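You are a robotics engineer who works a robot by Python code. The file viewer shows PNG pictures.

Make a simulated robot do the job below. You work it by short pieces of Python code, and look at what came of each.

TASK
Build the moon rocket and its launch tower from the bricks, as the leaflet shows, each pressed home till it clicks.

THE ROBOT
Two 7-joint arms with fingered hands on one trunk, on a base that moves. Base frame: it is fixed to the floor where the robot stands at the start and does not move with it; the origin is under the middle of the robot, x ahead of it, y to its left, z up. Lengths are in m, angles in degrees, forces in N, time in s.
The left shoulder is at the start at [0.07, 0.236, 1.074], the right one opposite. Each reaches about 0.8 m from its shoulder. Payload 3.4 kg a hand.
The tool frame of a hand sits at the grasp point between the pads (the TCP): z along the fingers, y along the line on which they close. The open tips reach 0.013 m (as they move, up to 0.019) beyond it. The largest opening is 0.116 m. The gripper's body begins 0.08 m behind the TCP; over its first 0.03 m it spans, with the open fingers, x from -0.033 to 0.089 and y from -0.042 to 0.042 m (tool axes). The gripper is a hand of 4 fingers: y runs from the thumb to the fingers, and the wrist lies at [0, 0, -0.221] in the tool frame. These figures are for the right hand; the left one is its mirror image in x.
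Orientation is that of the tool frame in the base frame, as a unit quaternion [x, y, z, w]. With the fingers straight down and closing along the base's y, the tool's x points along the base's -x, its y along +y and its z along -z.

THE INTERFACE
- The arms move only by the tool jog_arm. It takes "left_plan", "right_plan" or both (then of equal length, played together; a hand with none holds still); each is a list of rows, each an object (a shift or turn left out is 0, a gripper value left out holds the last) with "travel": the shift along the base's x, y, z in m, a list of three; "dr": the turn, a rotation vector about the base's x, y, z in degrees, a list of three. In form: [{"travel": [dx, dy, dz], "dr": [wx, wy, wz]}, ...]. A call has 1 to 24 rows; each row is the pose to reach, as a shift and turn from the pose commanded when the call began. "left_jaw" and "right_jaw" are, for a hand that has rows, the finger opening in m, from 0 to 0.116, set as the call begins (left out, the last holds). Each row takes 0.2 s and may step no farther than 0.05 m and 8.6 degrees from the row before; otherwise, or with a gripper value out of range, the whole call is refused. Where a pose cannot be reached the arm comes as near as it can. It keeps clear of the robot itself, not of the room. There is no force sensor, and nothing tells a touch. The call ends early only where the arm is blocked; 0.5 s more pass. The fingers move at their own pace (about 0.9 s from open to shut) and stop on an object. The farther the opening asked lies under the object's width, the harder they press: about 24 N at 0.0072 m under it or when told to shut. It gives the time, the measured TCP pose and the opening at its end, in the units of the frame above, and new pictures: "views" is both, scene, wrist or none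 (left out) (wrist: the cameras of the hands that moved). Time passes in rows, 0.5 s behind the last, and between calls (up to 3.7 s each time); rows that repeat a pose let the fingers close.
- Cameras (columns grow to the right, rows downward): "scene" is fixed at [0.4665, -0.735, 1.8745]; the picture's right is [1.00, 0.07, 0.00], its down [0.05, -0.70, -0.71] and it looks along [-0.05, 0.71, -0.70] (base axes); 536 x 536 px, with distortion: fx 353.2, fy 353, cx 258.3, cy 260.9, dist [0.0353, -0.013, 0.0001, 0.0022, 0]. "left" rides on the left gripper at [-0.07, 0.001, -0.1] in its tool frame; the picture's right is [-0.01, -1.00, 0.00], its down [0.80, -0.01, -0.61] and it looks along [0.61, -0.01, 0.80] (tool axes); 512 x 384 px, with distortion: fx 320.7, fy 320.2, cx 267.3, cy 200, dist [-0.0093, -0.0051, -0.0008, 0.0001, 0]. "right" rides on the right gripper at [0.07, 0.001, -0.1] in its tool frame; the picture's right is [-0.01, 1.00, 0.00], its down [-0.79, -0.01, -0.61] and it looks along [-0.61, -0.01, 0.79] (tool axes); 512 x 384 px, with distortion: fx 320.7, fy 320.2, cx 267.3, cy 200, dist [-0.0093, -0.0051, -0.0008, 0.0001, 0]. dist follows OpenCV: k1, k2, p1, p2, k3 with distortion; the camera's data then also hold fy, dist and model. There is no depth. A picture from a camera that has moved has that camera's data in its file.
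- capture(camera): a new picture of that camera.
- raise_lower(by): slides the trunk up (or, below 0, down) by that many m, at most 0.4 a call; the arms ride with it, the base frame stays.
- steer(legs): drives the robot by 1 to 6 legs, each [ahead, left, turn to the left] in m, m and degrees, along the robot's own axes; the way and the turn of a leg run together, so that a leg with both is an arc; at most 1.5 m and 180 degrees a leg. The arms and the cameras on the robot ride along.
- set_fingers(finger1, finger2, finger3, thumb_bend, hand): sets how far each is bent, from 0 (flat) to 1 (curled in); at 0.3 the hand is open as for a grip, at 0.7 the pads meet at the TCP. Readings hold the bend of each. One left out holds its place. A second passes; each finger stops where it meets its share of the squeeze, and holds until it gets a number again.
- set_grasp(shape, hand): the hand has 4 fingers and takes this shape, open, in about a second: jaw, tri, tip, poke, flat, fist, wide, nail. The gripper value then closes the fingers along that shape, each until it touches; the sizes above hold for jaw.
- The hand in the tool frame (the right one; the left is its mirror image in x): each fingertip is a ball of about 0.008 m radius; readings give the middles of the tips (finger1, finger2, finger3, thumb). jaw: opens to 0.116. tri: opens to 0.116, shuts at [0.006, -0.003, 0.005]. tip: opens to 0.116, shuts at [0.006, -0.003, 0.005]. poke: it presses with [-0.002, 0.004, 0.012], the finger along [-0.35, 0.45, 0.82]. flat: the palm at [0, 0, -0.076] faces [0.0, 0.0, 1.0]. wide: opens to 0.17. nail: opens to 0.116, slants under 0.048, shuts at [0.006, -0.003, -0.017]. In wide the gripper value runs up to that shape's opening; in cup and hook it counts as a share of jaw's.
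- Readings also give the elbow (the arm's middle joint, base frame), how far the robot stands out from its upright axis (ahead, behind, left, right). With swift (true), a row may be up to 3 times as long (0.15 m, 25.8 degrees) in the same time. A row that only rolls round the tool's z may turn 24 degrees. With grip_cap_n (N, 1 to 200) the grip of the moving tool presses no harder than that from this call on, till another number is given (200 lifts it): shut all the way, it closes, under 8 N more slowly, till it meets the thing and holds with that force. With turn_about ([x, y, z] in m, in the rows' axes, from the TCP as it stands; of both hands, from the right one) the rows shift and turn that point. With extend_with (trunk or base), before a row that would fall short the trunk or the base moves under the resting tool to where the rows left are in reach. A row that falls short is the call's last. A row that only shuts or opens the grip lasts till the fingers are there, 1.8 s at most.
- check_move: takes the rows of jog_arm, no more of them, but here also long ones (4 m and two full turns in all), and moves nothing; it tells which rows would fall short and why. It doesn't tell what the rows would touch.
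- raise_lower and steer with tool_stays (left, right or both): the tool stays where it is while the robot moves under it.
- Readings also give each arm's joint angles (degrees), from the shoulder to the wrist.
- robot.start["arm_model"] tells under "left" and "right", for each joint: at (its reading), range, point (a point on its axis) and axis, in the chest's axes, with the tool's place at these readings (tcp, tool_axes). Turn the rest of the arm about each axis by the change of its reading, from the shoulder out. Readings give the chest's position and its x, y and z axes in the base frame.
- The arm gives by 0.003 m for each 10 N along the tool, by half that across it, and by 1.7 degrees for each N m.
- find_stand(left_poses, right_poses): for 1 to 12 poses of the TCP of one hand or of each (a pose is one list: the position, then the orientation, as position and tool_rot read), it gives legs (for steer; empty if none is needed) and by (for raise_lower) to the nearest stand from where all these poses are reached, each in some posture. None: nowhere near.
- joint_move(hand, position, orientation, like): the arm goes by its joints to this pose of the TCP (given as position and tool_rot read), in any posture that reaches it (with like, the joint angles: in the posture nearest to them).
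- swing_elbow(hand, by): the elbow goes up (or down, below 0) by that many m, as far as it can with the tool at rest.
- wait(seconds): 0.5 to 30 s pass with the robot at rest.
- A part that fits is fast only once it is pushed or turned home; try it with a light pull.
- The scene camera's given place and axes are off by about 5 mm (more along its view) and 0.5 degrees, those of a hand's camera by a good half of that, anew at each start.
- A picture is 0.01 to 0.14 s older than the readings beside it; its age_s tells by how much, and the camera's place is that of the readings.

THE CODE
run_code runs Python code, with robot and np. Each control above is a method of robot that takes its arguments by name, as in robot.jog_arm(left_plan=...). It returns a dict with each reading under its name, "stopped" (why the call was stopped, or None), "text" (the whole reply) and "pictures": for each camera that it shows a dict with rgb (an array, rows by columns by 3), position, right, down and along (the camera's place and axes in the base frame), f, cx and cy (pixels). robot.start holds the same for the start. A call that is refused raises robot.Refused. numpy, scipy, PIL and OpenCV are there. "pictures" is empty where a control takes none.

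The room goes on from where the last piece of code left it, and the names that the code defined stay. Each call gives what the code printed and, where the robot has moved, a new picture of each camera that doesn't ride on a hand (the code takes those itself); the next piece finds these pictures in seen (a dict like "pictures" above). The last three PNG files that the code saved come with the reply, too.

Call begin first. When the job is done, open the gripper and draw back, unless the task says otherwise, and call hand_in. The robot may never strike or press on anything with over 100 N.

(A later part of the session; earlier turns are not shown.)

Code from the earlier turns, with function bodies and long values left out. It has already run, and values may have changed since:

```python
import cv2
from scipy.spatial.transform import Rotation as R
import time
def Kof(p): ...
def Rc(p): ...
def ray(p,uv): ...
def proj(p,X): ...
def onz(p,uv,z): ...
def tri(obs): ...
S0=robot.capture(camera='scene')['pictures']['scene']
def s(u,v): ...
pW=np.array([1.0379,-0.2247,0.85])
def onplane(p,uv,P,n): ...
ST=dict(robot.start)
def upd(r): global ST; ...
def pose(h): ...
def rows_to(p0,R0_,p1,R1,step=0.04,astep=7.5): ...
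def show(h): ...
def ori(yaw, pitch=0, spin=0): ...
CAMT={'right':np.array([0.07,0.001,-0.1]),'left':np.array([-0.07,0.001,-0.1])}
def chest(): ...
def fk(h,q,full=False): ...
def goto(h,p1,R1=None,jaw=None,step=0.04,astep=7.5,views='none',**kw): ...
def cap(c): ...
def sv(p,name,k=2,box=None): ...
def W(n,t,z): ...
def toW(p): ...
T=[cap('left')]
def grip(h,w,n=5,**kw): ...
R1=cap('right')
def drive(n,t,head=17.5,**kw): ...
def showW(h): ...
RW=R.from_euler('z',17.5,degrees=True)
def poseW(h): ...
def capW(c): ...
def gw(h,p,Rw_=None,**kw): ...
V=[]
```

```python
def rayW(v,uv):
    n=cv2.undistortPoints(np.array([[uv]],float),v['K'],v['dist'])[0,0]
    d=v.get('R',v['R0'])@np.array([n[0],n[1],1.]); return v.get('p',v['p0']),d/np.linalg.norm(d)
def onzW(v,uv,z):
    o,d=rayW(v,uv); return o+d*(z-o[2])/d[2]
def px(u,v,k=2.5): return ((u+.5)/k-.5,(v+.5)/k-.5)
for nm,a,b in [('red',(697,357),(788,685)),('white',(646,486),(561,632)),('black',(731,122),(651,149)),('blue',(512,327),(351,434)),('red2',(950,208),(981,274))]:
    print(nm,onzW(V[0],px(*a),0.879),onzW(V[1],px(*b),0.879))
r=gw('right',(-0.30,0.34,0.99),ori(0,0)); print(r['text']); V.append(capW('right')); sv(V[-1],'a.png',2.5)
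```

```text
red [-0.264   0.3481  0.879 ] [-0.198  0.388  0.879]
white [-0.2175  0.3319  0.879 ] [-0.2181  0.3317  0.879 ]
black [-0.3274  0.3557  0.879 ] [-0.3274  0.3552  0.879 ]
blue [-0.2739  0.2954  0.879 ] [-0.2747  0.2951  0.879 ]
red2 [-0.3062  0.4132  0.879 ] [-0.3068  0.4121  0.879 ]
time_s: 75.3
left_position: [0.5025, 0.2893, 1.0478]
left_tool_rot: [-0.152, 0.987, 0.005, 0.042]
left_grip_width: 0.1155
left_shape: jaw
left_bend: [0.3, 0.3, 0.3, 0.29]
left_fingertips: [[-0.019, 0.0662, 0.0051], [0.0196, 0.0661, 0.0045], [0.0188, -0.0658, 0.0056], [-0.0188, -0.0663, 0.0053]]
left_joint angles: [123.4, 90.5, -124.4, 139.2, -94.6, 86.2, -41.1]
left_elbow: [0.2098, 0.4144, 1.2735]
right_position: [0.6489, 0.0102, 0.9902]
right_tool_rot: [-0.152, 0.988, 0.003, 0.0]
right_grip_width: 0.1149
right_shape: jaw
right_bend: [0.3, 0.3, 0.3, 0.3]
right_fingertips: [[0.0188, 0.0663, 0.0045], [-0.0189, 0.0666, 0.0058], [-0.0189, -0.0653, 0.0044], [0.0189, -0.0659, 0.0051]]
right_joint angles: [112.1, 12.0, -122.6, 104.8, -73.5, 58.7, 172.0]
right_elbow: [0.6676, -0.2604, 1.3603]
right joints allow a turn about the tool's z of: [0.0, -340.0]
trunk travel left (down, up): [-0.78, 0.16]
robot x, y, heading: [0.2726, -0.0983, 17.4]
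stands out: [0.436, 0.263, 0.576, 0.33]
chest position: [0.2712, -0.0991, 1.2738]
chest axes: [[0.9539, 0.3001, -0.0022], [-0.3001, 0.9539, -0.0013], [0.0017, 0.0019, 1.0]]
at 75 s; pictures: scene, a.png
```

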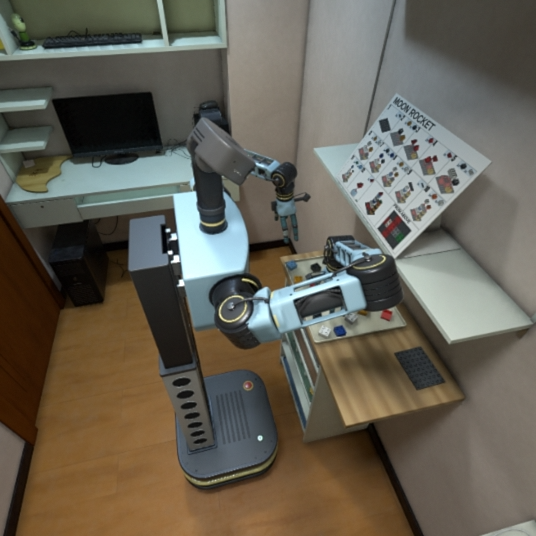

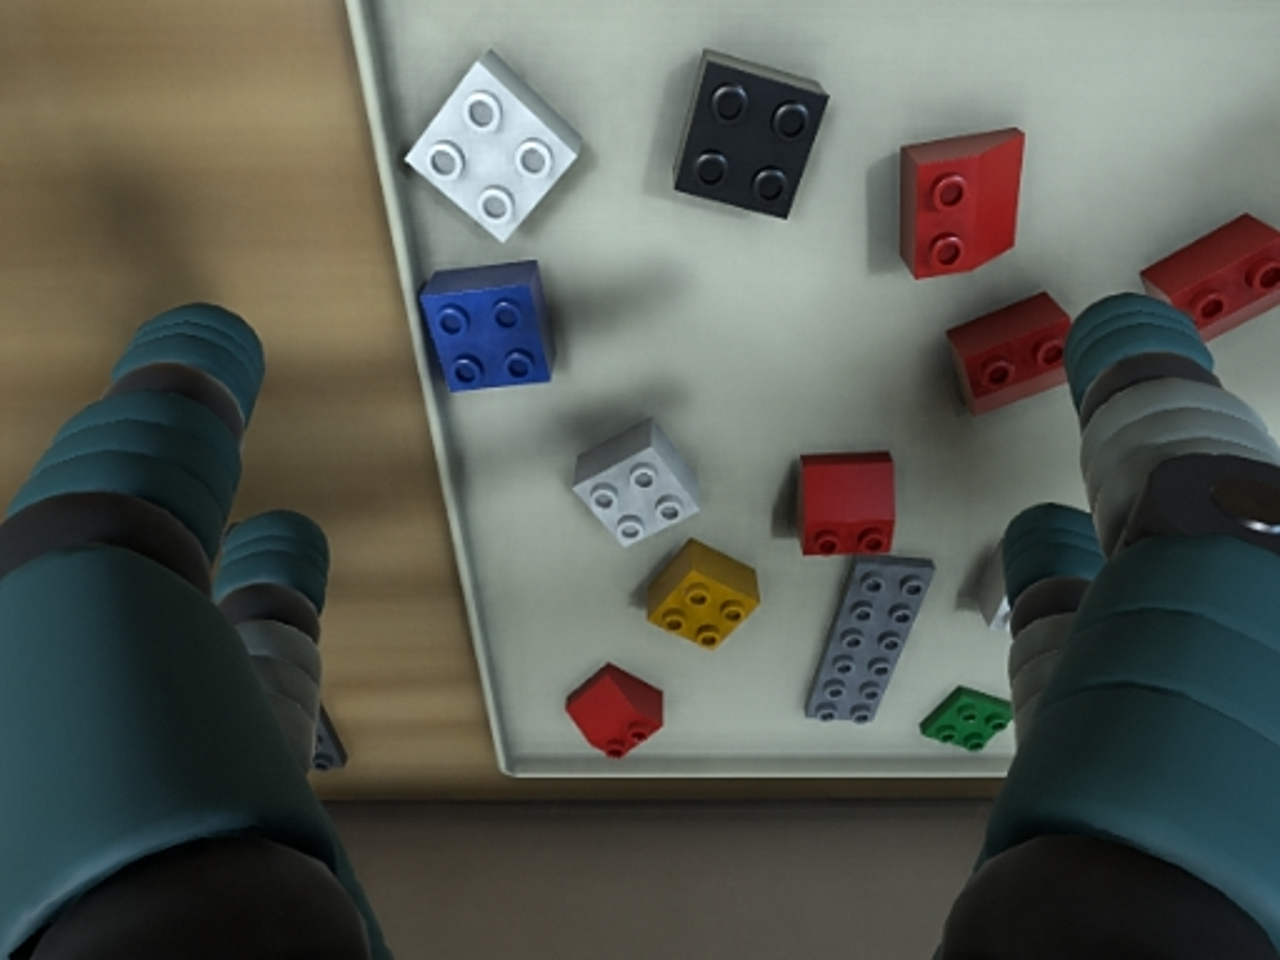

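```python
src=r'''
import numpy as np, cv2
from scipy.spatial.transform import Rotation as R
from scipy.ndimage import map_coordinates, gaussian_filter
from scipy.optimize import least_squares
from PIL import Image
DIM=dict(P=0.016,gap=0.0001,H=0.0192,HP=0.0064,HB=0.0064,sr=0.0048,si=0.003,sh=0.0036,h0=0.004)
KINDS={'b22':(2,2,'H'),'b42':(4,2,'H'),'p62':(6,2,'HP'),'p22':(2,2,'HP'),'base':(8,6,'HB'),'slope':(2,2,'H')}
def geom(kind,D=None):
    D=D or DIM
    nx,ny,hk=KINDS[kind]; h=D[hk]; a=nx*D['P']/2-D['gap']; b=ny*D['P']/2-D['gap']
    sec=[(-a,0),(a,0),(a,h),(-a,h)] if kind!='slope' else [(-a,0),(a,0),(a,h),(0,h),(-a,D['h0'])]
    m=len(sec); N=[];d=[]
    for i in range(m):
        p=np.array(sec[i]);q=np.array(sec[(i+1)%m]); e=q-p; n=np.array([e[1],0,-e[0]])/np.linalg.norm(e); N.append(n); d.append(n[0]*p[0]+n[2]*p[1])
    N+=[np.array([0,-1.,0]),np.array([0,1.,0])]; d+=[b,b]
    E=[]
    for i in range(m):
        p=sec[i];q=sec[(i+1)%m]
        E.append(((p[0],-b,p[1]),(p[0],b,p[1]),i,(i-1)%m))
        E.append(((p[0],-b,p[1]),(q[0],-b,q[1]),i,m)); E.append(((p[0],b,p[1]),(q[0],b,q[1]),i,m+1))
    S=[((i-(nx-1)/2)*D['P'],(j-(ny-1)/2)*D['P'],h) for i in range(nx) for j in range(ny) if kind!='slope' or i==1]
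    return dict(N=np.array(N),d=np.array(d),E=E,S=np.array(S),h=h,a=a,b=b,D=D,kind=kind)
def T_(p,Rm=None):
    T=np.eye(4); T[:3,3]=p
    if Rm is not None: T[:3,:3]=Rm.as_matrix() if hasattr(Rm,'as_matrix') else Rm
    return T
def Tz(x,y,z,yaw=0): return T_([x,y,z],R.from_euler('z',yaw,degrees=True))
def ap(T,X): return X@T[:3,:3].T+T[:3,3]
def inv(T):
    U=np.eye(4);U[:3,:3]=T[:3,:3].T;U[:3,3]=-T[:3,:3].T@T[:3,3];return U
def dT(x): return T_(x[:3],R.from_rotvec(x[3:6]))
def desc(T):
    e=R.from_matrix(T[:3,:3]).as_euler('xyz',degrees=True)
    return '[%.1f %.1f %.1f] r%.1f p%.1f yaw%.1f'%(*(T[:3,3]*1000),*e)
def prj(v,Y):
    x=Y[:,0]/Y[:,2];y=Y[:,1]/Y[:,2];k1,k2,p1,p2,k3=v['dist'];r2=x*x+y*y;f=1+k1*r2+k2*r2*r2
    K=v['K'];return np.stack([K[0,0]*(x*f+2*p1*x*y+p2*(r2+2*x*x))+K[0,2],K[1,1]*(y*f+p1*(r2+2*y*y)+2*p2*x*y)+K[1,2]],1)
def samples(g,c,ds=0.0012,inner=True,cnt=None):
    # c: camera in the part's frame -> points, tangents, type
    P=[];Tn=[];ty=[]; front=(g['N']@c-g['d'])>0
    G0=geom(g['kind']) if g['D'] is not DIM else g
    fr=(G0['N']@c-G0['d'])>0
    for (p,q,f1,f2),(p0,q0,_,_) in zip(g['E'],G0['E']):
        if not(fr[f1] or fr[f2]): continue
        p=np.array(p);q=np.array(q);L=np.linalg.norm(np.array(q0)-p0);n=max(2,int(L/ds))
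        s=(np.arange(n)+.5)/n; s=s[(s*L>0.0009)&((1-s)*L>0.0009)]
        P.append(p+s[:,None]*(q-p));Tn.append(np.tile((q-p)/np.linalg.norm(q-p),(len(s),1)));ty.append(np.full(len(s),3 if (f1==0 or f2==0) else 0))
    D=g['D']
    for r,n,t in ([(D['sr'],18,1),(D['si'],10,2)] if inner else [(D['sr'],18,1)]):
        a=np.arange(n)*2*np.pi/n; ring=np.stack([r*np.cos(a),r*np.sin(a),np.full(n,D['sh'])],1); tg=np.stack([-np.sin(a),np.cos(a),0*a],1)
        P.append((g['S'][:,None]+ring).reshape(-1,3));Tn.append(np.tile(tg,(len(g['S']),1)));ty.append(np.full(n*len(g['S']),t))
    return np.vstack(P),np.vstack(Tn),np.concatenate(ty)
def occl(g,c,X,eps=0.0003,grow=0.0):
    # is the segment c->X (part frame) blocked by part g
    dv=X-c; L=np.linalg.norm(dv,axis=1); u=dv/L[:,None]
    den=u@g['N'].T; num=(g['d']+grow-0.00005-g['N']@c)[None]
    with np.errstate(divide='ignore',invalid='ignore'):
        t=num/den
    t0=np.where(den<0,t,-1e9).max(1); t1=np.where(den>0,t,1e9).min(1)
    o=(t0<t1-1e-5)&(t0<L-eps)&(t1>0)
    D=g['D']; oc=(c-g['S']); A=(u[:,:2]**2).sum(1)[:,None]+1e-12; B=u[:,:2]@oc[:,:2].T; C=((oc[:,:2]**2).sum(1)-(D['sr']+grow-0.00005)**2)[None]
    disc=B*B-A*C; sq=np.sqrt(np.maximum(disc,0)); a0=(-B-sq)/A; a1=(-B+sq)/A
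    uz=np.where(np.abs(u[:,2])<1e-9,1e-9,u[:,2]); z0=(g['h']-c[2])/uz; z1=(g['h']+D['sh']+grow-0.00005-c[2])/uz
    b0=np.maximum(a0,np.minimum(z0,z1)[:,None]); b1=np.minimum(a1,np.maximum(z0,z1)[:,None])
    return o|((disc>0)&(b0<b1)&(b0<L[:,None]-eps)).any(1)
def occ_sph(c,X,C,r):
    if len(C)==0: return np.zeros(len(X),bool)
    dv=X-c; L=np.linalg.norm(dv,axis=1); u=dv/L[:,None]; w=C-c; t=np.clip(u@w.T,0,L[:,None])
    d2=(w*w).sum(1)[None]-2*t*(u@w.T)+t*t
    return (d2<(r*r)[None]).any(1)
def finger_sph(tips,Tt):
    C=[];r=[]
    for tp in tips:
        sg=np.sign(tp[1]) if abs(tp[1])>1e-4 else 1
        root=np.array([tp[0],sg*0.030,-0.085]); d=np.array(tp)-root; L=np.linalg.norm(d); l1,l2=0.051,0.055
        L=min(L,l1+l2-1e-4); a=(l1*l1-l2*l2+L*L)/(2*L); hh=np.sqrt(max(l1*l1-a*a,0)); u=d/np.linalg.norm(d)
        kn=root+u*a+sg*hh*np.array([0,u[2],-u[1]])
        for s in np.linspace(0,1,12): C.append(np.array(tp)+(kn-tp)*s); r.append(0.0088+0.004*s)
        for s in np.linspace(0.1,1,8): C.append(kn+(root-kn)*s); r.append(0.013)
    return ap(Tt,np.array(C)),np.array(r)
def prep(v,sig=0.6):
    k='im%.1f'%sig
    if k not in v:
        im=(v['rgb'].astype(np.float32)/255)**0.75*255
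        v[k]=np.stack([gaussian_filter(im[...,i],sig) for i in range(3)],-1)
    return v[k]
def samp(im,uv):
    sh=uv.shape[:-1]; f=uv.reshape(-1,2)
    return np.stack([map_coordinates(im[...,i],[f[:,1],f[:,0]],order=1,mode='nearest') for i in range(3)],-1).reshape(*sh,3)
def vispts(v,Tc,kind,T,others=(),ds=0.0012,inner=True,D=None):
    g=geom(kind); c=ap(inv(T),Tc[:3,3]); P,Tn,ty=samples(g,c,ds,inner)
    ok=~occl(g,c,P); X=ap(T,P)
    for k2,T2 in others:
        if np.linalg.norm(T2[:3,3]-T[:3,3])>0.2: continue
        Ti=inv(T2); ok&=~occl(geom(k2),ap(Ti,Tc[:3,3]),ap(Ti,X),eps=0.0008)
    for C,r in v.get('sph',[]): ok&=~occ_sph(Tc[:3,3],X,C,r)
    Y=ap(inv(Tc),X); ok&=Y[:,2]>0.02; Y[:,2]=np.maximum(Y[:,2],0.02); uv=prj(v,Y); H,Wd=v['rgb'].shape[:2]
    ok&=(uv[:,0]>3)&(uv[:,0]<Wd-4)&(uv[:,1]>3)&(uv[:,1]<H-4)&(np.abs(Y[:,:2]/Y[:,2:]).max(1)<1.1)
    return P,Tn,ty,ok,c
def normals(v,Tco,P,Tn):
    uv=prj(v,ap(Tco,P)); t=prj(v,ap(Tco,P+Tn*0.0002))-uv; t/=np.linalg.norm(t,axis=1)[:,None]+1e-12
    return uv,np.stack([-t[:,1],t[:,0]],1),t
def match(v,Tco,P,Tn,rng):
    uv,n,t=normals(v,Tco,P,Tn); im=prep(v); s=np.arange(-rng-1,rng+1.01,0.25)
    pr=sum(samp(im,uv[:,None]+s[None,:,None]*n[:,None]+k*t[:,None]) for k in(-0.8,0,0.8))/3
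    gm=np.linalg.norm(pr[:,4:]-pr[:,:-4],axis=2); s=s[2:-2]
    pk=np.zeros_like(gm,bool); pk[:,1:-1]=(gm[:,1:-1]>=gm[:,2:])&(gm[:,1:-1]>gm[:,:-2])
    sc=np.where(pk,np.minimum(gm,30+0.15*gm)*np.exp(-0.5*(s/(0.7*rng))**2),0); j=np.clip(sc.argmax(1),1,len(s)-2); i=np.arange(len(j))
    # centroid refinement
    jj=np.clip(j[:,None]+np.arange(-3,4),0,len(s)-1); w=np.maximum(gm[i[:,None],jj]-0.7*gm[i,j][:,None],0)+1e-9
    off=(w*s[jj]).sum(1)/w.sum(1); st=np.where(sc.max(1)>0,gm[i,j],0)
    return uv+off[:,None]*n,n,np.clip((st-2.5)/12,0,1)
TYW=np.array([1.0,0.7,0.5,0.6])
def score(v,Tco,P,Tn,ty,sig=1.0):
    uv,n,t=normals(v,Tco,P,Tn); im=prep(v,sig)
    g=np.linalg.norm(samp(im,uv+n*sig)-samp(im,uv-n*sig),axis=1); g2=np.linalg.norm(samp(im,uv+t*sig)-samp(im,uv-t*sig),axis=1)
    return (TYW[ty]*(np.sqrt(g)-np.sqrt(g2))).mean()
def solve(x0,build,prior=None,rngs=(4,3,2,1.5,1.2),inner=True,ds=0.0012):
    # build(x)-> list of (view,Tc,kind,T,others)
    x=np.array(x0,float)
    for rng in rngs:
        M=[]
        for v,Tc,kind,T,oth in build(x):
            P,Tn,ty,ok,c=vispts(v,Tc,kind,T,oth,ds,inner); P,Tn,ty=P[ok],Tn[ok],ty[ok]
            if len(P)<3: M.append(None); continue
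            m,n,w=match(v,inv(Tc)@T,P,Tn,rng); M.append((P,m,n,np.sqrt(w*TYW[ty])))
        def res(x,pri=True):
            o=[]
            for (v,Tc,kind,T,oth),mm in zip(build(x),M):
                if mm is None: continue
                P,m,n,w=mm; r=((prj(v,ap(inv(Tc)@T,P))-m)*n).sum(1); c=max(0.35,rng*0.25)
                o.append(w*np.sign(r)*c*np.sqrt(np.log1p((r/c)**2)))
            if prior is not None and pri: o.append(prior(x))
            return np.concatenate(o)
        s=least_squares(res,x,x_scale=1e-3,diff_step=None,max_nfev=12,method='trf'); x=s.x
    allr=np.concatenate([((prj(v,ap(inv(Tc)@T,mm[0]))-mm[1])*mm[2]).sum(1) for (v,Tc,kind,T,oth),mm in zip(build(x),M) if mm is not None]); allw=np.concatenate([mm[3] for mm in M if mm is not None])
    return x,dict(n=len(allr),inl=round(float(((np.abs(allr)<0.6)&(allw>0.3)).mean()),2),med=round(float(np.median(np.abs(allr[allw>0.3]))),2))
def draw(v,Tc,parts,k=3,box=None,col=(0,255,255),only=None):
    im=cv2.resize(v['rgb'],None,fx=k,fy=k,interpolation=cv2.INTER_CUBIC); im=((im/255.)**0.8*255).astype(np.uint8)
    for i,(kind,T) in enumerate(parts):
        if only is not None and i not in only: continue
        P,Tn,ty,ok,c=vispts(v,Tc,kind,T,[p for j,p in enumerate(parts) if j!=i],0.0012,False)
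        for u in prj(v,ap(inv(Tc)@T,P[ok])): cv2.circle(im,(int(round((u[0]+.5)*k-.5)),int(round((u[1]+.5)*k-.5))),1,col,-1)
    if box is not None: im=im[int(box[1]*k):int(box[3]*k),int(box[0]*k):int(box[2]*k)]
    return im
def search(v,Tc,kind,T0,others=(),rxy=0.006,dxy=0.0015,yaws=(0,),sig=1.5):
    best=[]
    for yw in yaws:
        T1=T0@Tz(0,0,0,yw); P,Tn,ty,ok,c=vispts(v,Tc,kind,T1,others,0.002,False); P,Tn,ty=P[ok],Tn[ok],ty[ok]
        if len(P)<10: continue
        for dx in np.arange(-rxy,rxy+1e-9,dxy):
            for dy in np.arange(-rxy,rxy+1e-9,dxy):
                T=T_([dx,dy,0])@T1; best.append((score(v,inv(Tc)@T,P,Tn,ty,sig),T))
    return max(best,key=lambda b:b[0])
'''
open('vis.py','w').write(src); exec(src)
def TC(v): return T_(v['p0'],v['R0'])@MOUNT[v['cam']]
MOUNT={'left':np.eye(4),'right':np.eye(4),'scene':np.eye(4)}
def addsph(v):
    Tt=T_(v['tp'],v['tR']); v['sph']=[finger_sph(v['tips'],Tt)]; return v
for v in V: addsph(v)
# rough places from the overview picture
To=dict(rgb=T[0]['rgb'],K=Kof(T[0]),dist=np.array(T[0]['dist']),cam='left',p0=toW(T[0]['position']),R0=RW.inv().as_matrix()@Rc(T[0]))
ov={'Y1':('b22',(513,645)),'Y2':('b22',(922,278)),'Y3':('b22',(398,136)),'K1':('b22',(937,620)),'K2':('b22',(410,443)),'K3':('b22',(368,324)),
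'W1':('b22',(1092,617)),'W2':('b22',(984,378)),'W3':('b22',(657,279)),'B':('b22',(1095,503)),'LB':('b22',(303,643)),'O':('b22',(510,285)),
'W42':('b42',(515,165)),'G':('p22',(666,145)),'GP':('p62',(772,230)),'R1':('slope',(790,578)),'R2':('slope',(935,515)),'R3':('slope',(728,468)),'R4':('slope',(598,513)),'R5':('slope',(980,160))}
ZT=0.855; PARTS={}
t0=time.time()
for nm,(kind,uv) in ov.items():
    p=onzW(To,px(*uv),ZT+geom(kind)['h']); span={'b22':90,'p22':90,'slope':360}.get(kind,180)
    sc,Tb=search(To,TC(To),kind,Tz(p[0],p[1],ZT),rxy=0.004,dxy=0.002,yaws=np.arange(0,span,7.5),sig=1.2)
    PARTS[nm]=[kind,Tb]; print(nm,round(sc,2),desc(Tb))
print(time.time()-t0)
Image.fromarray(draw(To,TC(To),list(PARTS.values()),3,(80,20,490,300))).save('a.png')
```

```text
Y1 1.96 [-328.5 546.3 855.0] r0.0 p0.0 yaw75.0
Y2 2.55 [-149.6 356.0 855.0] r0.0 p0.0 yaw52.5
Y3 2.09 [-66.3 618.7 855.0] r0.0 p0.0 yaw75.0
K1 2.49 [-317.2 364.9 855.0] r0.0 p0.0 yaw75.0
K2 3.29 [-237.6 596.8 855.0] r0.0 p0.0 yaw15.0
K3 3.26 [-176.7 621.1 855.0] r0.0 p0.0 yaw45.0
W1 1.83 [-315.7 300.3 855.0] r0.0 p0.0 yaw45.0
W2 1.65 [-203.4 333.8 855.0] r0.0 p0.0 yaw30.0
W3 2.03 [-151.1 485.4 855.0] r0.0 p0.0 yaw82.5
B 2.32 [-264.6 291.0 855.0] r0.0 p0.0 yaw7.5
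LB 2.26 [-328.3 630.8 855.0] r0.0 p0.0 yaw22.5
O 2.58 [-155.0 556.7 855.0] r0.0 p0.0 yaw52.5
W42 1.67 [-84.3 556.7 855.0] r0.0 p0.0 yaw37.5
G 3.09 [-61.8 481.4 855.0] r0.0 p0.0 yaw67.5
GP 2.26 [-115.2 426.4 855.0] r0.0 p0.0 yaw172.5
R1 2.72 [-299.2 426.7 855.0] r0.0 p0.0 yaw-82.5
R2 2.81 [-270.5 359.3 855.0] r0.0 p0.0 yaw0.0
R3 2.4 [-246.9 454.6 855.0] r0.0 p0.0 yaw-157.5
R4 2.57 [-270.4 510.4 855.0] r0.0 p0.0 yaw-142.5
R5 3.3 [-77.0 317.3 855.0] r0.0 p0.0 yaw52.5
13.2997407913208
at 75 s; pictures: a.png
```

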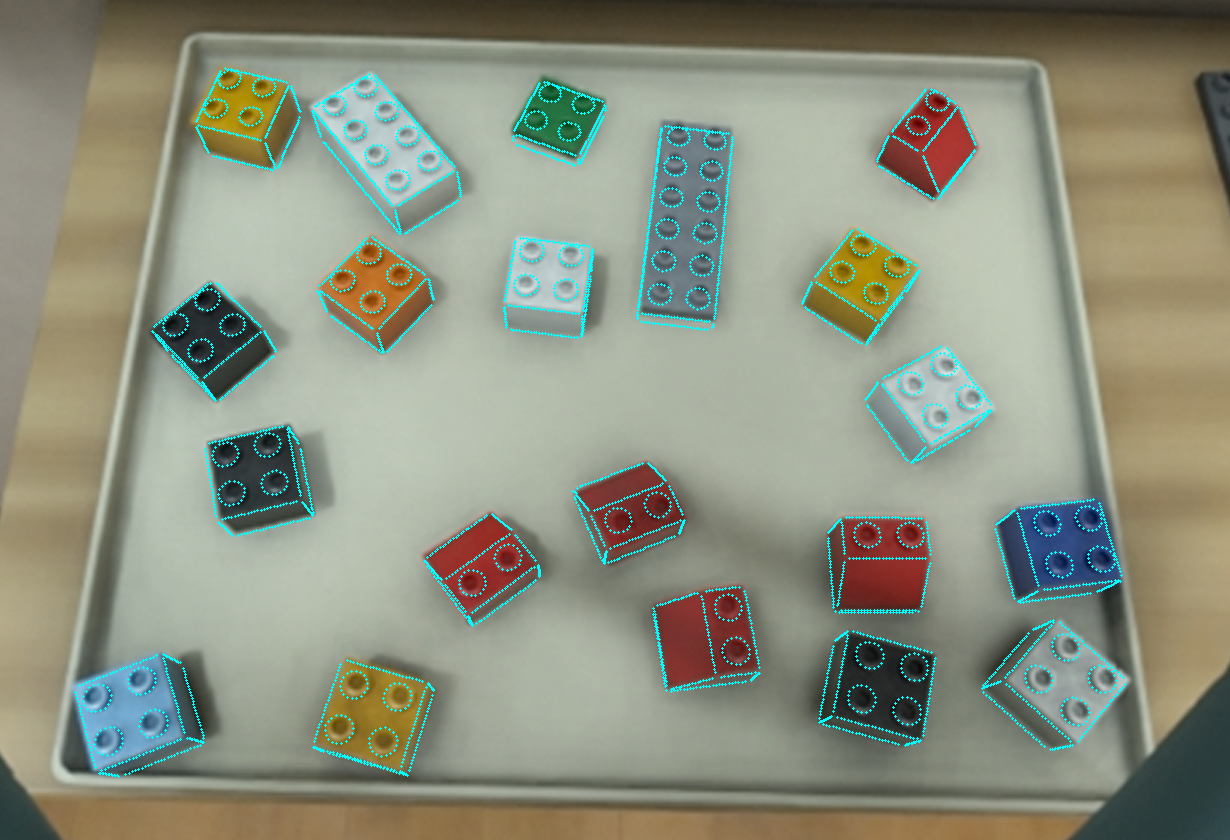

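```python
def armpts(h,q=None):
    q=ST[h+'_joint angles'] if q is None else q
    P,Q,pts,axs=fk(h,q,True); c,A=chest()
    f=lambda x: toW(c+A@x)
    return dict(sh=f(pts[1]),el=f(pts[3]),wr=f(pts[5]),tcp=f(P),cam=f(P+Q@(CAMT[h]*np.array([1.15,1,1.1]))))
def dbox(p,lo,hi): return np.linalg.norm(np.maximum(0,np.maximum(np.array(lo)-p,p-np.array(hi))))
def dobs(p): return min(dbox(p,[-0.202,0,1.203],[0.1,0.92,1.226]),dbox(p,[-0.2,0.24,1.22],[0.1,0.69,1.5]),-p[0])
def clear(h,q=None):
    a=armpts(h,q); out={}
    for nm,p0,p1,r in [('up',a['sh'],a['el'],0.06),('fore',a['el'],a['wr'],0.05),('hand',a['wr'],a['wr']+(a['tcp']-a['wr'])*0.6,0.05),('cam',a['cam'],a['cam'],0.025)]:
        out[nm]=round(min(dobs(p0+(p1-p0)*s) for s in np.linspace(0,1,15))-r,3)
    return out
print(clear('right'))
def capS(h): return addsph(capW(h))
CV=[V[1],V[2]]
for p,yw,pt in [((-0.32,0.36,0.97),45,0),((-0.31,0.35,0.95),90,0),((-0.31,0.37,0.95),90,25),((-0.31,0.36,0.96),90,-18),((-0.32,0.36,0.96),135,0),((-0.33,0.36,0.95),180,0),((-0.32,0.38,0.96),225,0),((-0.31,0.38,0.95),265,0)]:
    gw('right',p,ori(yw,pt)); showW('right'); print(clear('right')); CV.append(capS('right'))
ims=[draw(v,TC(v),list(PARTS.values()),1) for v in CV[1:]]
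Image.fromarray(np.vstack([np.hstack(ims[i:i+3]) for i in (0,3,6)])).save('a.png')
```

```text
{'up': np.float64(0.155), 'fore': np.float64(0.051), 'hand': np.float64(0.051), 'cam': np.float64(0.183)}
right W [-0.3187  0.3608  0.9707] z [-0.003 -0.005 -1.   ] x [-0.71  -0.704  0.005] w 0.1149 q [106.9, 9.0, -120.2, 104.3, -78.8, 60.3, 133.0] el [-0.36  0.09  1.34] stop None
{'up': np.float64(0.135), 'fore': np.float64(0.07), 'hand': np.float64(0.07), 'cam': np.float64(0.19)}
right W [-0.3088  0.3488  0.9508] z [ 0.007  0.008 -1.   ] x [ 0.003 -1.    -0.008] w 0.1149 q [104.1, 11.3, -121.3, 104.1, -82.5, 58.9, 86.7] el [-0.36  0.08  1.33] stop None
{'up': np.float64(0.126), 'fore': np.float64(0.067), 'hand': np.float64(0.067), 'cam': np.float64(0.156)}
right W [-0.3093  0.3692  0.9499] z [ 0.001  0.419 -0.908] x [-0.001 -0.908 -0.419] w 0.1149 q [97.8, 27.0, -120.0, 111.9, -89.6, 38.3, 81.5] el [-0.37  0.01  1.29] stop None
{'up': np.float64(0.124), 'fore': np.float64(0.074), 'hand': np.float64(0.074), 'cam': np.float64(0.192)}
right W [-0.312   0.3601  0.9594] z [-0.004 -0.309 -0.951] x [-0.002 -0.951  0.309] w 0.1149 q [102.9, -5.3, -120.4, 88.5, -75.2, 77.6, 86.5] el [-0.36  0.16  1.32] stop None
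{'up': np.float64(0.118), 'fore': np.float64(0.067), 'hand': np.float64(0.067), 'cam': np.float64(0.135)}
right W [-0.3192  0.3609  0.9606] z [-0.001  0.005 -1.   ] x [ 0.71  -0.705 -0.005] w 0.1149 q [101.8, 10.6, -117.6, 104.0, -84.1, 62.6, 43.9] el [-0.36  0.09  1.32] stop None
{'up': np.float64(0.119), 'fore': np.float64(0.072), 'hand': np.float64(0.072), 'cam': np.float64(0.121)}
right W [-0.3292  0.3588  0.9511] z [ 0.001 -0.006 -1.   ] x [ 1.    -0.     0.001] w 0.1149 q [99.7, 10.6, -117.3, 105.4, -87.2, 63.4, 1.8] el [-0.35  0.09  1.31] stop None
{'up': np.float64(0.113), 'fore': np.float64(0.084), 'hand': np.float64(0.084), 'cam': np.float64(0.125)}
right W [-0.3219  0.3811  0.9575] z [-0.     0.002 -1.   ] x [0.705 0.709 0.001] w 0.1149 q [98.4, 7.8, -114.6, 100.5, -85.6, 65.4, -45.2] el [-0.35  0.1   1.3 ] stop None
{'up': np.float64(0.109), 'fore': np.float64(0.073), 'hand': np.float64(0.073), 'cam': np.float64(0.123)}
right W [-0.3094  0.3799  0.951 ] z [-0.005  0.004 -1.   ] x [0.093 0.996 0.003] w 0.1149 q [96.1, 8.3, -113.8, 97.9, -86.7, 66.2, -87.1] el [-0.35  0.1   1.29] stop None
{'up': np.float64(0.104), 'fore': np.float64(0.063), 'hand': np.float64(0.063), 'cam': np.float64(0.147)}
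at 89 s; pictures: scene, a.png
```

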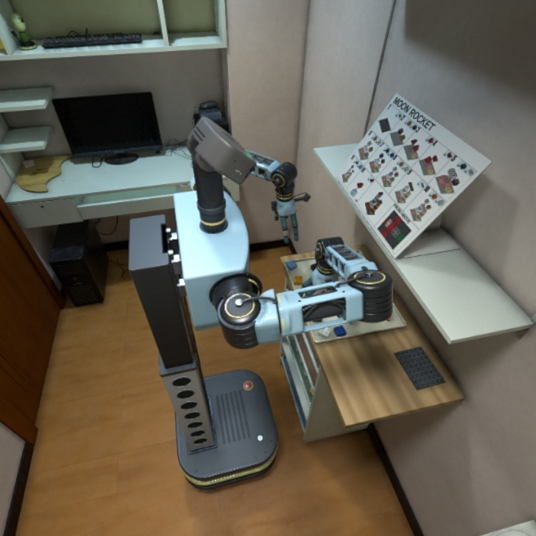

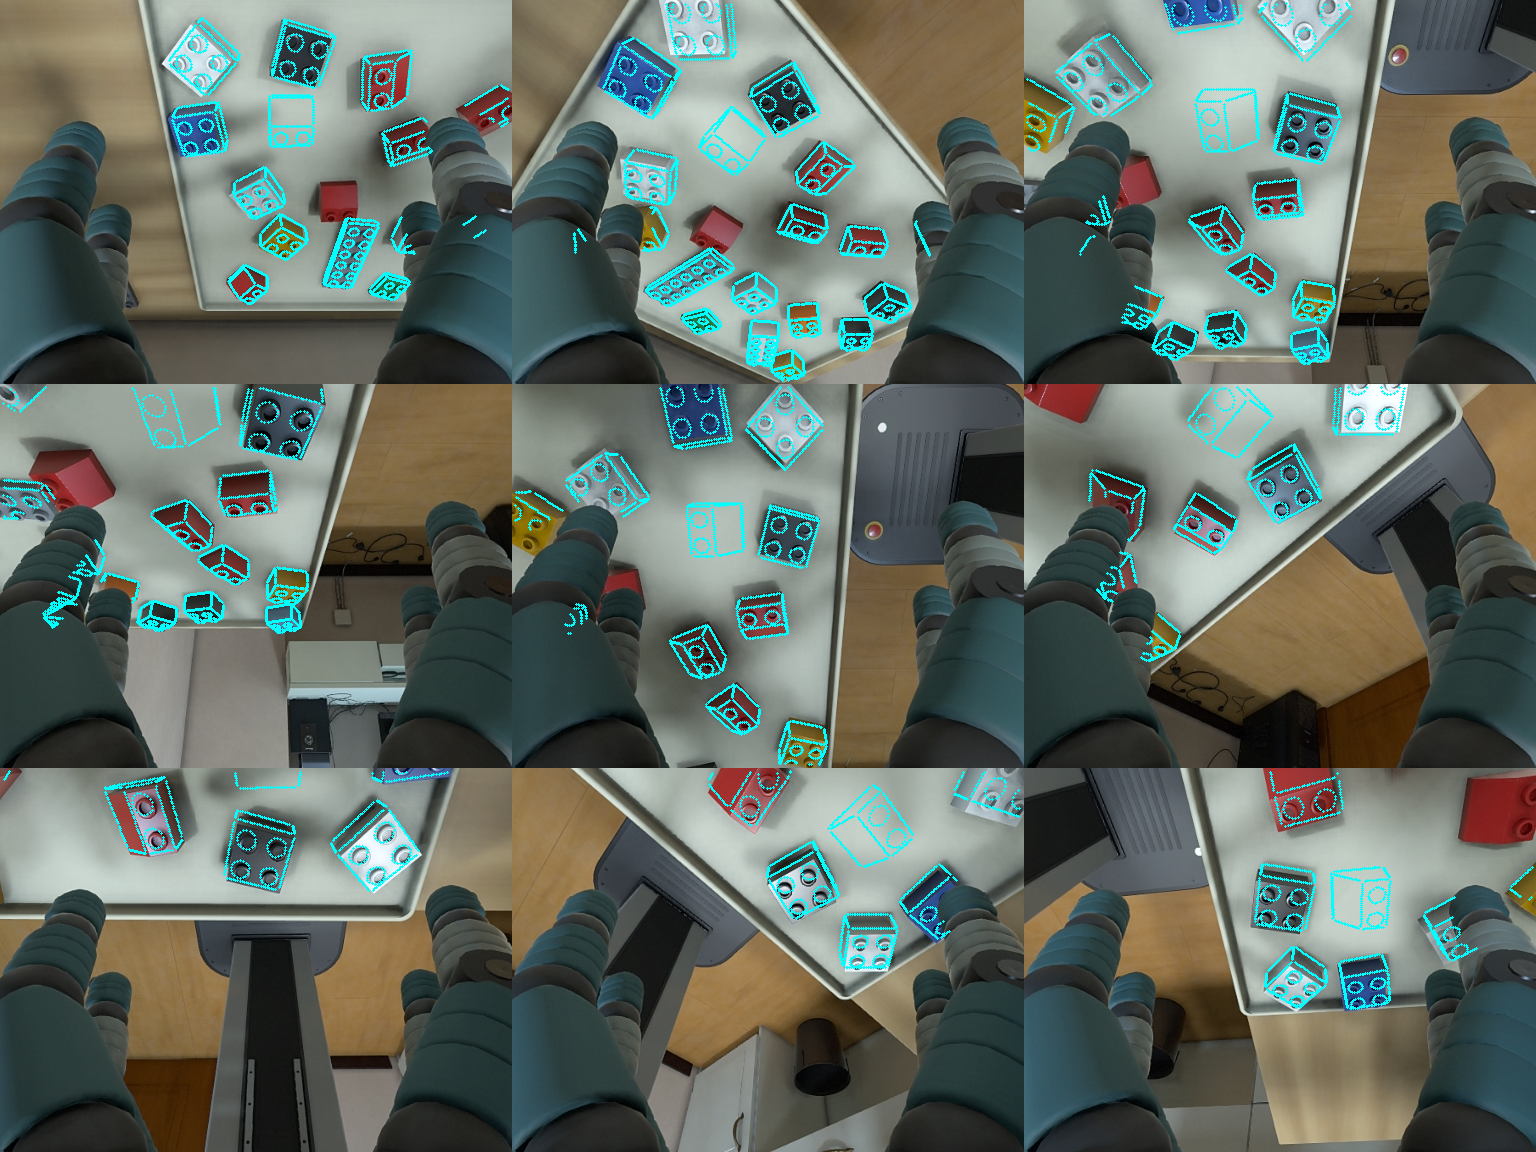

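```python
_vispts=vispts
OM=np.zeros((384,512),np.uint8)
cv2.fillPoly(OM,[np.array([(80,117),(110,130),(105,200),(135,210),(135,300),(165,384),(0,384),(0,195),(45,125)]),np.array([(422,125),(455,112),(490,135),(512,170),(512,384),(370,384),(395,300),(397,210),(425,195)])],1)
def vispts(v,Tc,kind,T,others=(),ds=0.0012,inner=True,D=None):
    P,Tn,ty,ok,c=_vispts(v,Tc,kind,T,others,ds,inner)
    if 'mask' in v and ok.any():
        uv=prj(v,ap(inv(Tc)@T,P[ok])).round().astype(int); ok[np.where(ok)[0][v['mask'][uv[:,1],uv[:,0]]>0]]=False
    return P,Tn,ty,ok,c
for v in CV: v['mask']=OM; v['Tc']=TC(v)
p=onzW(V[2],px(848,510),ZT+0.015); PARTS['R2'][1]=search(V[2],TC(V[2]),'slope',Tz(p[0],p[1],ZT),yaws=(-5,0,5))[1]
def coarse_view(v,names):
    pts=[]
    for nm in names:
        k,Tp=PARTS[nm]; P,Tn,ty,ok,c=vispts(v,v['Tc'],k,Tp,(),0.003,False); pts.append((ap(Tp,P[ok]),Tn[ok]@Tp[:3,:3].T,ty[ok]))
    P,Tn,ty=[np.concatenate(z) for z in zip(*pts)]
    best=max(((score(v,inv(T_([dx,dy,0])@v['Tc']),P,Tn,ty,1.5),dx,dy) for dx in np.arange(-.008,.0081,.001) for dy in np.arange(-.008,.0081,.001)))
    v['Tc']=T_([best[1],best[2],0])@v['Tc']; return best
def BA(views,names,dims=(),rngs=(4,3,2),fixparts=False,sp=0.004):
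    for rng in rngs:
        nv=len(views); N=6*nv+3*len(names)+len(dims); H=np.zeros((N,N)); b=np.zeros(N); rs=[]
        for i,v in enumerate(views):
            for j,nm in enumerate(names):
                k,Tp=PARTS[nm]
                if np.linalg.norm(Tp[:3,3]-v['Tc'][:3,3])>0.42: continue
                P,Tn,ty,ok,c=vispts(v,v['Tc'],k,Tp,[PARTS[o] for o in names if o!=nm and np.linalg.norm(PARTS[o][1][:3,3]-Tp[:3,3])<0.08])
                if ok.sum()<25: continue
                m,n,w=match(v,inv(v['Tc'])@Tp,P[ok],Tn[ok],rng); w=w*TYW[ty[ok]]
                f=lambda Tc,Tp,P:((prj(v,ap(inv(Tc)@Tp,P))-m)*n).sum(1)
                r=f(v['Tc'],Tp,P[ok]); J=[];idx=[]; e=1e-5
                for a in range(6): J.append((f(v['Tc']@dT(np.eye(6)[a]*e),Tp,P[ok])-r)/e); idx.append(6*i+a)
                for a,aa in enumerate((0,1,5)): J.append((f(v['Tc'],Tp@dT(np.eye(6)[aa]*e),P[ok])-r)/e); idx.append(6*nv+3*j+a)
                for a,dn in enumerate(dims):
                    D=dict(DIM); D[dn]+=e; P2=samples(geom(k,D),c)[0]; J.append((f(v['Tc'],Tp,P2[ok])-r)/e); idx.append(6*nv+3*len(names)+a)
                J=np.array(J).T; w=w/(1+(r/max(0.4,rng*0.3))**2); H[np.ix_(idx,idx)]+=J.T@(J*w[:,None]); b[idx]+=J.T@(w*r); rs.append(np.abs(r))
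            E=inv(TC(v))@v['Tc']; x=np.r_[E[:3,3],R.from_matrix(E[:3,:3]).as_rotvec()]; wp=np.r_[[1/sp**2]*3,[1/0.02**2]*3]
            H[range(6*i,6*i+6),range(6*i,6*i+6)]+=wp; b[6*i:6*i+6]+=wp*x
        H+=np.eye(N)*1e2
        if fixparts: H[range(6*nv,N),range(6*nv,N)]+=1e15
        dx=-np.linalg.solve(H,b)
        for i,v in enumerate(views): v['Tc']=v['Tc']@dT(dx[6*i:6*i+6])
        for j,nm in enumerate(names): q=dx[6*nv+3*j:6*nv+3*j+3]; PARTS[nm][1]=PARTS[nm][1]@dT([q[0],q[1],0,0,0,q[2]])
        for a,dn in enumerate(dims): DIM[dn]+=dx[6*nv+3*len(names)+a]
        print(rng,np.median(np.concatenate(rs)).round(3),end='; ')
    print()
names=list(PARTS)
for v in CV: print(np.round(coarse_view(v,names),4),end=' ')
t0=time.time()
BA(CV,names,(),(6,5,4,4,3,3,2))
BA(CV,names,('gap','H','HP','sr','si','sh','h0'),(3,3,2,2,2,1.5,1.5,1.5))
print({k:round(x*1000,2) for k,x in DIM.items()},time.time()-t0)
for v in CV: print(desc(inv(TC(v))@v['Tc']))
Image.fromarray(draw(CV[0],CV[0]['Tc'],list(PARTS.values()),3)).save('a.png')
```

```text
[ 1.8764 -0.001   0.005 ] [2.0261 0.     0.003 ] [1.844 0.    0.003] [2.0746 0.     0.002 ] [ 2.1522  0.001  -0.001 ] [1.9494 0.     0.003 ] [2.3539 0.001  0.001 ] [2.7762 0.001  0.001 ] [2.5651 0.003  0.003 ] [2.2101 0.003  0.003 ] 6 1.058; 5 0.643; 4 0.463; 4 0.403; 3 0.353; 3 0.332; 2 0.306; 
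3 0.309; 3 0.248; 2 0.233; 2 0.212; 2 0.2; 1.5 0.191; 1.5 0.184; 1.5 0.182; 
{'P': 16.0, 'gap': np.float64(0.31), 'H': np.float64(18.83), 'HP': np.float64(5.98), 'HB': 6.4, 'sr': np.float64(4.48), 'si': np.float64(2.95), 'sh': np.float64(3.93), 'h0': np.float64(6.67)} 30.617876529693604
[2.7 -1.5 -1.1] r0.1 p0.0 yaw-0.1
[-0.1 -2.2 0.4] r-0.2 p0.3 yaw-0.1
[1.1 -0.1 -0.5] r-0.0 p0.2 yaw0.1
[1.2 0.1 -0.4] r-0.0 p0.0 yaw0.1
[-0.5 -1.7 -0.9] r0.0 p0.3 yaw-0.1
[0.1 -0.8 0.0] r-0.2 p0.2 yaw-0.2
[1.0 -1.1 0.2] r0.0 p0.0 yaw-0.1
[1.7 -1.6 -1.6] r-0.3 p-0.2 yaw-0.1
[0.0 -1.5 -1.4] r0.0 p0.2 yaw0.0
[1.4 -1.4 -0.0] r-0.1 p0.1 yaw0.2
at 89 s; pictures: a.png
```

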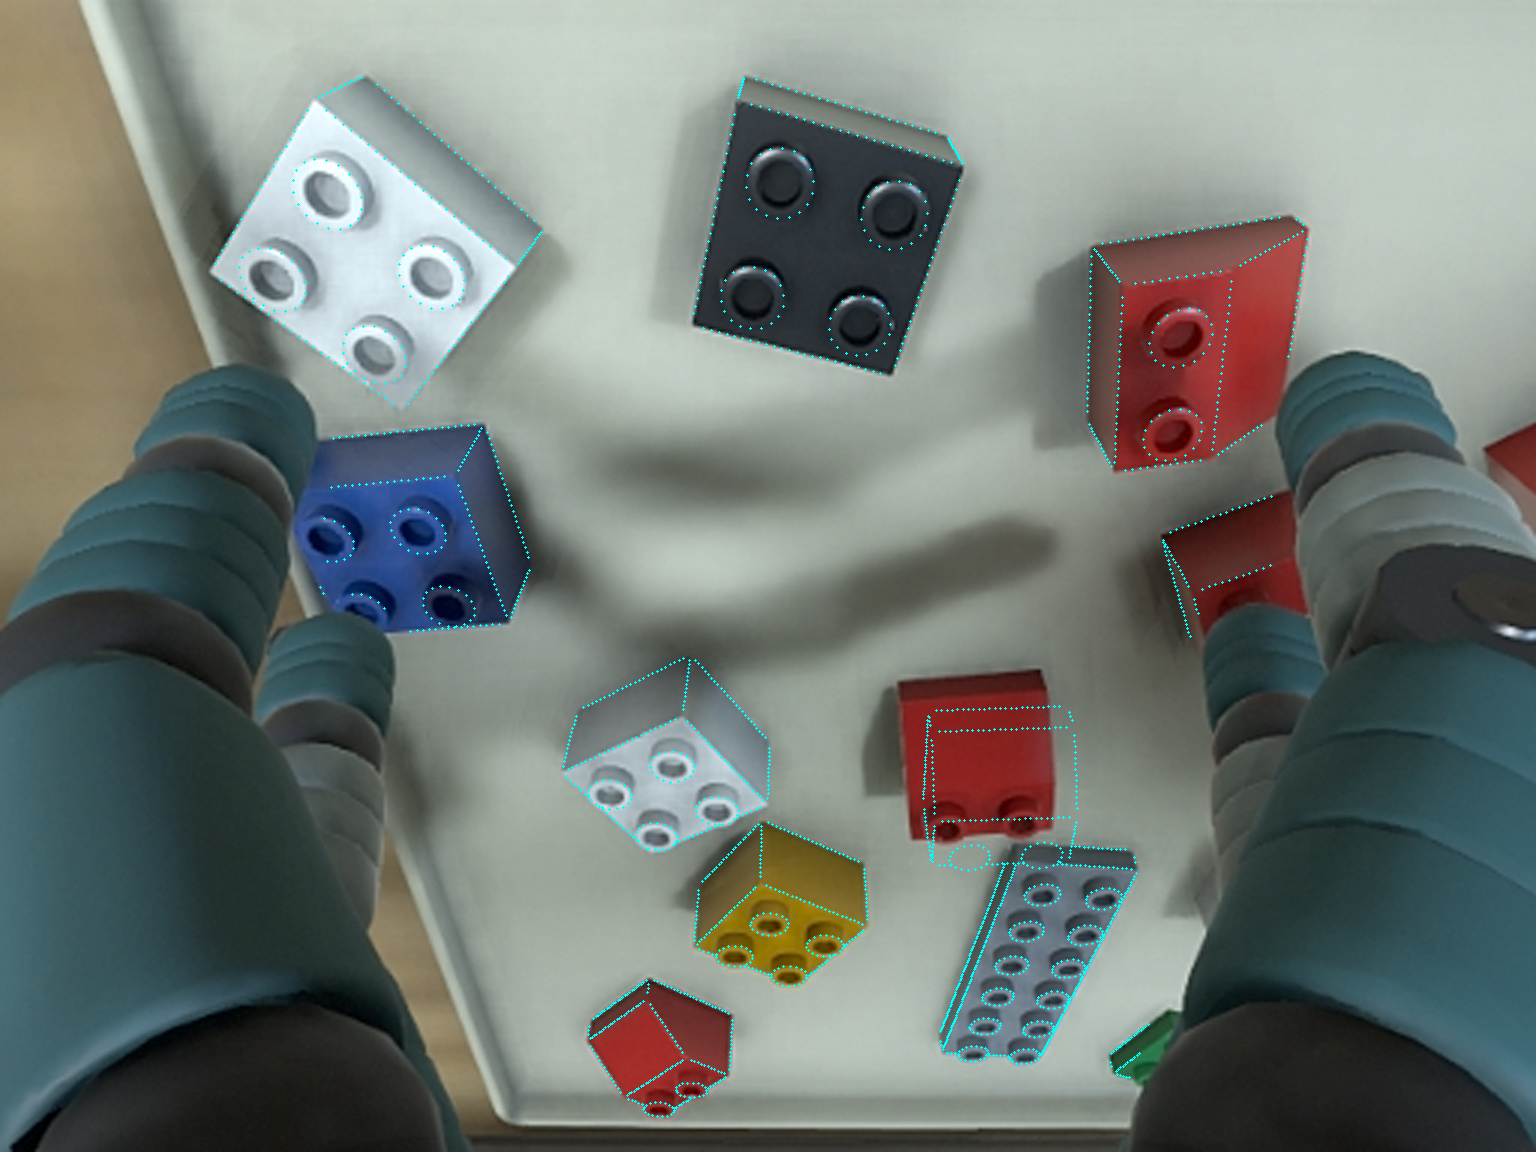

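```python
Es=[inv(TC(v))@v['Tc'] for v in CV]
MOUNT['right']=T_(np.mean([E[:3,3] for E in Es],0),R.from_matrix([E[:3,:3] for E in Es]).mean())
CMD={}
def TW(h): p,Rr=poseW(h); return T_(p,Rr)
def resetc(h): CMD[h]=[TW(h),1]
def blend(A,B,g):
    return T_(A[:3,3]+g*(B[:3,3]-A[:3,3]),R.from_rotvec(g*R.from_matrix(B[:3,:3]@A[:3,:3].T).as_rotvec())*R.from_matrix(A[:3,:3]))
def err(A,B): return np.r_[(B[:3,3]-A[:3,3])*1000,R.from_matrix(B[:3,:3]@A[:3,:3].T).as_rotvec(degrees=True)]
def cmd(h): return CMD[h][0].copy()
def mv(h,Ts,step=0.035,astep=7.0,jaw=None,contact=False,hold=0,**kw):
    if isinstance(Ts,np.ndarray): Ts=[Ts]
    way=[];A=cmd(h)
    for B in Ts:
        e=err(A,B); n=int(max(1,np.ceil(np.linalg.norm(e[:3])/1000/step-1e-6),np.ceil(np.linalg.norm(e[3:])/astep-1e-6)))
        way+=[blend(A,B,(i+1)/n) for i in range(n)]; A=B
    way+=[A]*hold
    for i in range(0,len(way),24):
        A=cmd(h); ch=way[i:i+24]; rows=[]
        for B in ch:
            e=err(A,B); rows.append(dict(travel=RW.apply(e[:3]/1000).tolist(),dr=RW.apply(e[3:]).tolist()))
        a={h+'_plan':rows}; a.update(kw)
        if jaw is not None and i==0: a[h+'_jaw']=jaw
        r=upd(robot.jog_arm(**a)); e=err(ch[-1],TW(h))
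        if r['stopped'] or 'short' in r['text'] or (not contact and (np.linalg.norm(e[:3])>6 or np.linalg.norm(e[3:])>2.5)):
            print('!! move problem',e.round(1),r['stopped'],[l for l in r['text'].split('\n') if 'short' in l or 'block' in l]); resetc(h); raise RuntimeError('move problem')
        if contact: CMD[h][0]=ch[-1]
        else:
            CMD[h][1]=min(CMD[h][1]+1,8); CMD[h][0]=blend(ch[-1],TW(h),1/CMD[h][1])
    return e
def safe(h,B,seg=0.05,aseg=25,lim=0.02,**kw):
    A=cmd(h); e=err(A,B); n=int(max(1,np.ceil(np.linalg.norm(e[:3])/1000/seg),np.ceil(np.linalg.norm(e[3:])/aseg)))
    for i in range(n):
        mv(h,blend(A,B,(i+1)/n),**kw); c=clear(h)
        if min(c.values())<lim: showW(h); print(c); raise RuntimeError('clearance')
def P_(p,yaw=0,pitch=0): return T_(p,ori(yaw,pitch))
def cl(h): showW(h); print('   clear',{k:float(x) for k,x in clear(h).items()})
resetc('right'); resetc('left')
mv('right',P_((-0.32,0.25,0.98),220,0)); mv('right',P_((-0.30,0.11,0.96),180,0)); cl('right')
upd(robot.raise_lower(by=-0.10,tool_stays='right')); resetc('right'); resetc('left'); cl('right'); cl('left')
```

```text
right W [-0.2997  0.11    0.9602] z [-0.002  0.    -1.   ] x [ 1.    -0.    -0.002] w 0.1149 q [104.9, 61.4, -123.5, 121.0, -94.5, 69.1, -31.7] el [-0.47 -0.11  1.29] stop None
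   clear {'up': 0.243, 'fore': 0.052, 'hand': 0.052, 'cam': 0.108}
right W [-0.2997  0.1102  0.9604] z [-0.002  0.    -1.   ] x [ 1.    -0.    -0.002] w 0.1149 q [115.1, 64.9, -115.7, 123.8, -82.9, 82.2, -34.1] el [-0.49 -0.12  1.22] stop None
   clear {'up': 0.257, 'fore': 0.052, 'hand': 0.052, 'cam': 0.109}
left W [-0.3558  0.6487  0.95  ] z [ 0.085 -0.003 -0.996] x [-0.996 -0.    -0.085] w 0.1155 q [123.6, 90.4, -124.4, 139.1, -94.4, 86.3, -41.1] el [-0.6   0.86  1.17] stop None
   clear {'up': 0.337, 'fore': 0.128, 'hand': 0.128, 'cam': 0.137}
at 95 s; pictures: scene
```

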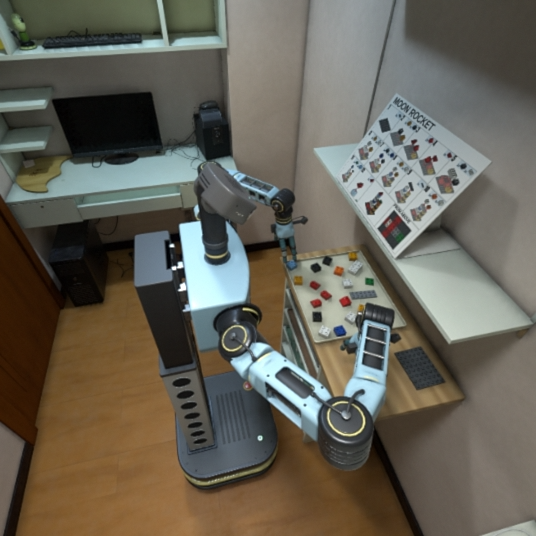

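```python
mv('left',T_([0,0,0.06])@cmd('left'))
safe('right',P_((-0.24,0.11,0.94),180,-25)); cl('right')
safe('right',P_((-0.11,0.11,0.93),180,-25)); cl('right')
v=capS('right'); v['mask']=OM; sv(v,'a.png',2.5)
```

```text
right W [-0.2391  0.111   0.9396] z [ 0.422 -0.004 -0.906] x [ 0.906 -0.     0.422] w 0.1149 q [110.3, 69.0, -118.4, 131.1, -114.3, 67.3, -22.5] el [-0.51 -0.13  1.2 ] stop None
   clear {'up': 0.273, 'fore': 0.097, 'hand': 0.097, 'cam': 0.105}
right W [-0.1101  0.1096  0.9304] z [ 0.422 -0.004 -0.906] x [ 0.906 -0.     0.422] w 0.1149 q [105.5, 49.7, -116.4, 98.5, -102.9, 58.1, -36.0] el [-0.43 -0.08  1.21] stop None
{'up': np.float64(0.184), 'fore': np.float64(0.018), 'hand': np.float64(0.021), 'cam': np.float64(0.062)}
Traceback (most recent call last):
  File "code22", line 4, in <module>
    safe('right',P_((-0.11,0.11,0.93),180,-25)); cl('right')
    ~~~~^^^^^^^^^^^^^^^^^^^^^^^^^^^^^^^^^^^^^^^
  File "code21", line 35, in safe
    if min(c.values())<lim: showW(h); print(c); raise RuntimeError('clearance')
                                                ^^^^^^^^^^^^^^^^^^^^^^^^^^^^^^^
RuntimeError: clearance
at 101 s; pictures: scene
```

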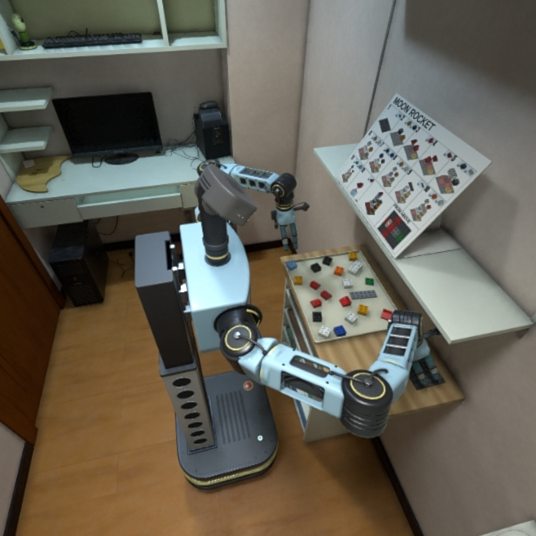

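```python
mv('right',P_((-0.11,0.11,0.91),180,-25)); cl('right')
v=capS('right'); v['mask']=OM
def TCc(v): # camera pose from the filtered tool pose
    return v['Tt']@HE[v['cam']]
HE={}
Es=[inv(T_(u['tp'],u['tR']))@u['Tc'] for u in CV]
Es0=[inv(T_(u['tp'],u['tR']))@T_(u['p0'],u['R0']) for u in CV]
for E in Es0: print(desc(E))
def nomHE(h):
    sg=1 if h=='right' else -1
    r0=robot.start
    M=np.array([[-0.01,sg*1.0,0],[-0.79*sg,-0.01,-0.61],[-0.61*sg,-0.01,0.79]]).T; u,s_,vt=np.linalg.svd(M); return T_(CAMT[h],u@vt)
print('nom',desc(nomHE('right')))
HE['right']=T_(np.mean([E[:3,3] for E in Es],0),R.from_matrix([E[:3,:3] for E in Es]).mean()); print(desc(HE['right']))
for E in Es: print('  ',err(HE['right'],E).round(2))
sc,Tb=search(v,TC(v),'base',Tz(-0.083,0.107,0.852,90),rxy=0.012,dxy=0.002,yaws=(-3,-1.5,0,1.5,3)); print(sc,desc(Tb))
Image.fromarray(draw(v,TC(v),[('base',Tb)],2.5)).save('a.png'); vp=v
```

```text
right W [-0.1108  0.11    0.909 ] z [ 0.423  0.005 -0.906] x [0.906 0.002 0.423] w 0.1149 q [103.2, 49.5, -117.2, 98.1, -105.1, 55.5, -35.0] el [-0.43 -0.08  1.2 ] stop None
   clear {'up': 0.182, 'fore': 0.037, 'hand': 0.041, 'cam': 0.062}
[68.8 -1.2 -100.4] r-37.4 p0.2 yaw90.4
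[69.0 1.0 -102.1] r-37.3 p0.0 yaw90.6
[71.1 -0.7 -99.4] r-37.4 p-0.1 yaw90.5
[71.1 0.5 -98.9] r-37.5 p0.1 yaw90.4
[68.4 2.9 -100.0] r-37.3 p-0.0 yaw90.6
[70.4 0.4 -100.7] r-37.3 p0.1 yaw90.6
[70.1 0.6 -100.0] r-37.2 p0.1 yaw90.5
[68.9 -0.8 -97.4] r-37.3 p-0.0 yaw90.5
[70.4 1.1 -99.3] r-37.5 p0.0 yaw90.5
[70.6 -0.8 -100.3] r-37.3 p0.1 yaw90.4
nom [70.0 1.0 -100.0] r-37.7 p-0.1 yaw90.7
[71.1 1.2 -99.6] r-37.4 p0.1 yaw90.4
   [-0.54  0.34 -0.85 -0.04  0.12 -0.1 ]
   [-0.66 -0.25 -0.85 -0.08 -0.08 -0.01]
   [ 0.3  -0.77 -0.19  0.01 -0.03  0.05]
   [ 0.18  0.46  0.21 -0.1  -0.12  0.06]
   [-0.8   1.25 -0.11 -0.02  0.18 -0.06]
   [-0.08 -0.71 -0.61  0.   -0.09 -0.06]
   [-0.32  0.37  0.37  0.09  0.25 -0.02]
   [ 0.03 -0.17  1.84  0.4  -0.2   0.12]
   [ 1.32 -0.    0.04 -0.11 -0.04 -0.02]
   [ 0.58 -0.52  0.15 -0.15  0.    0.04]
1.4245152087724078 [-77.0 115.0 852.0] r0.0 p0.0 yaw91.5
at 102 s; pictures: scene, a.png
```

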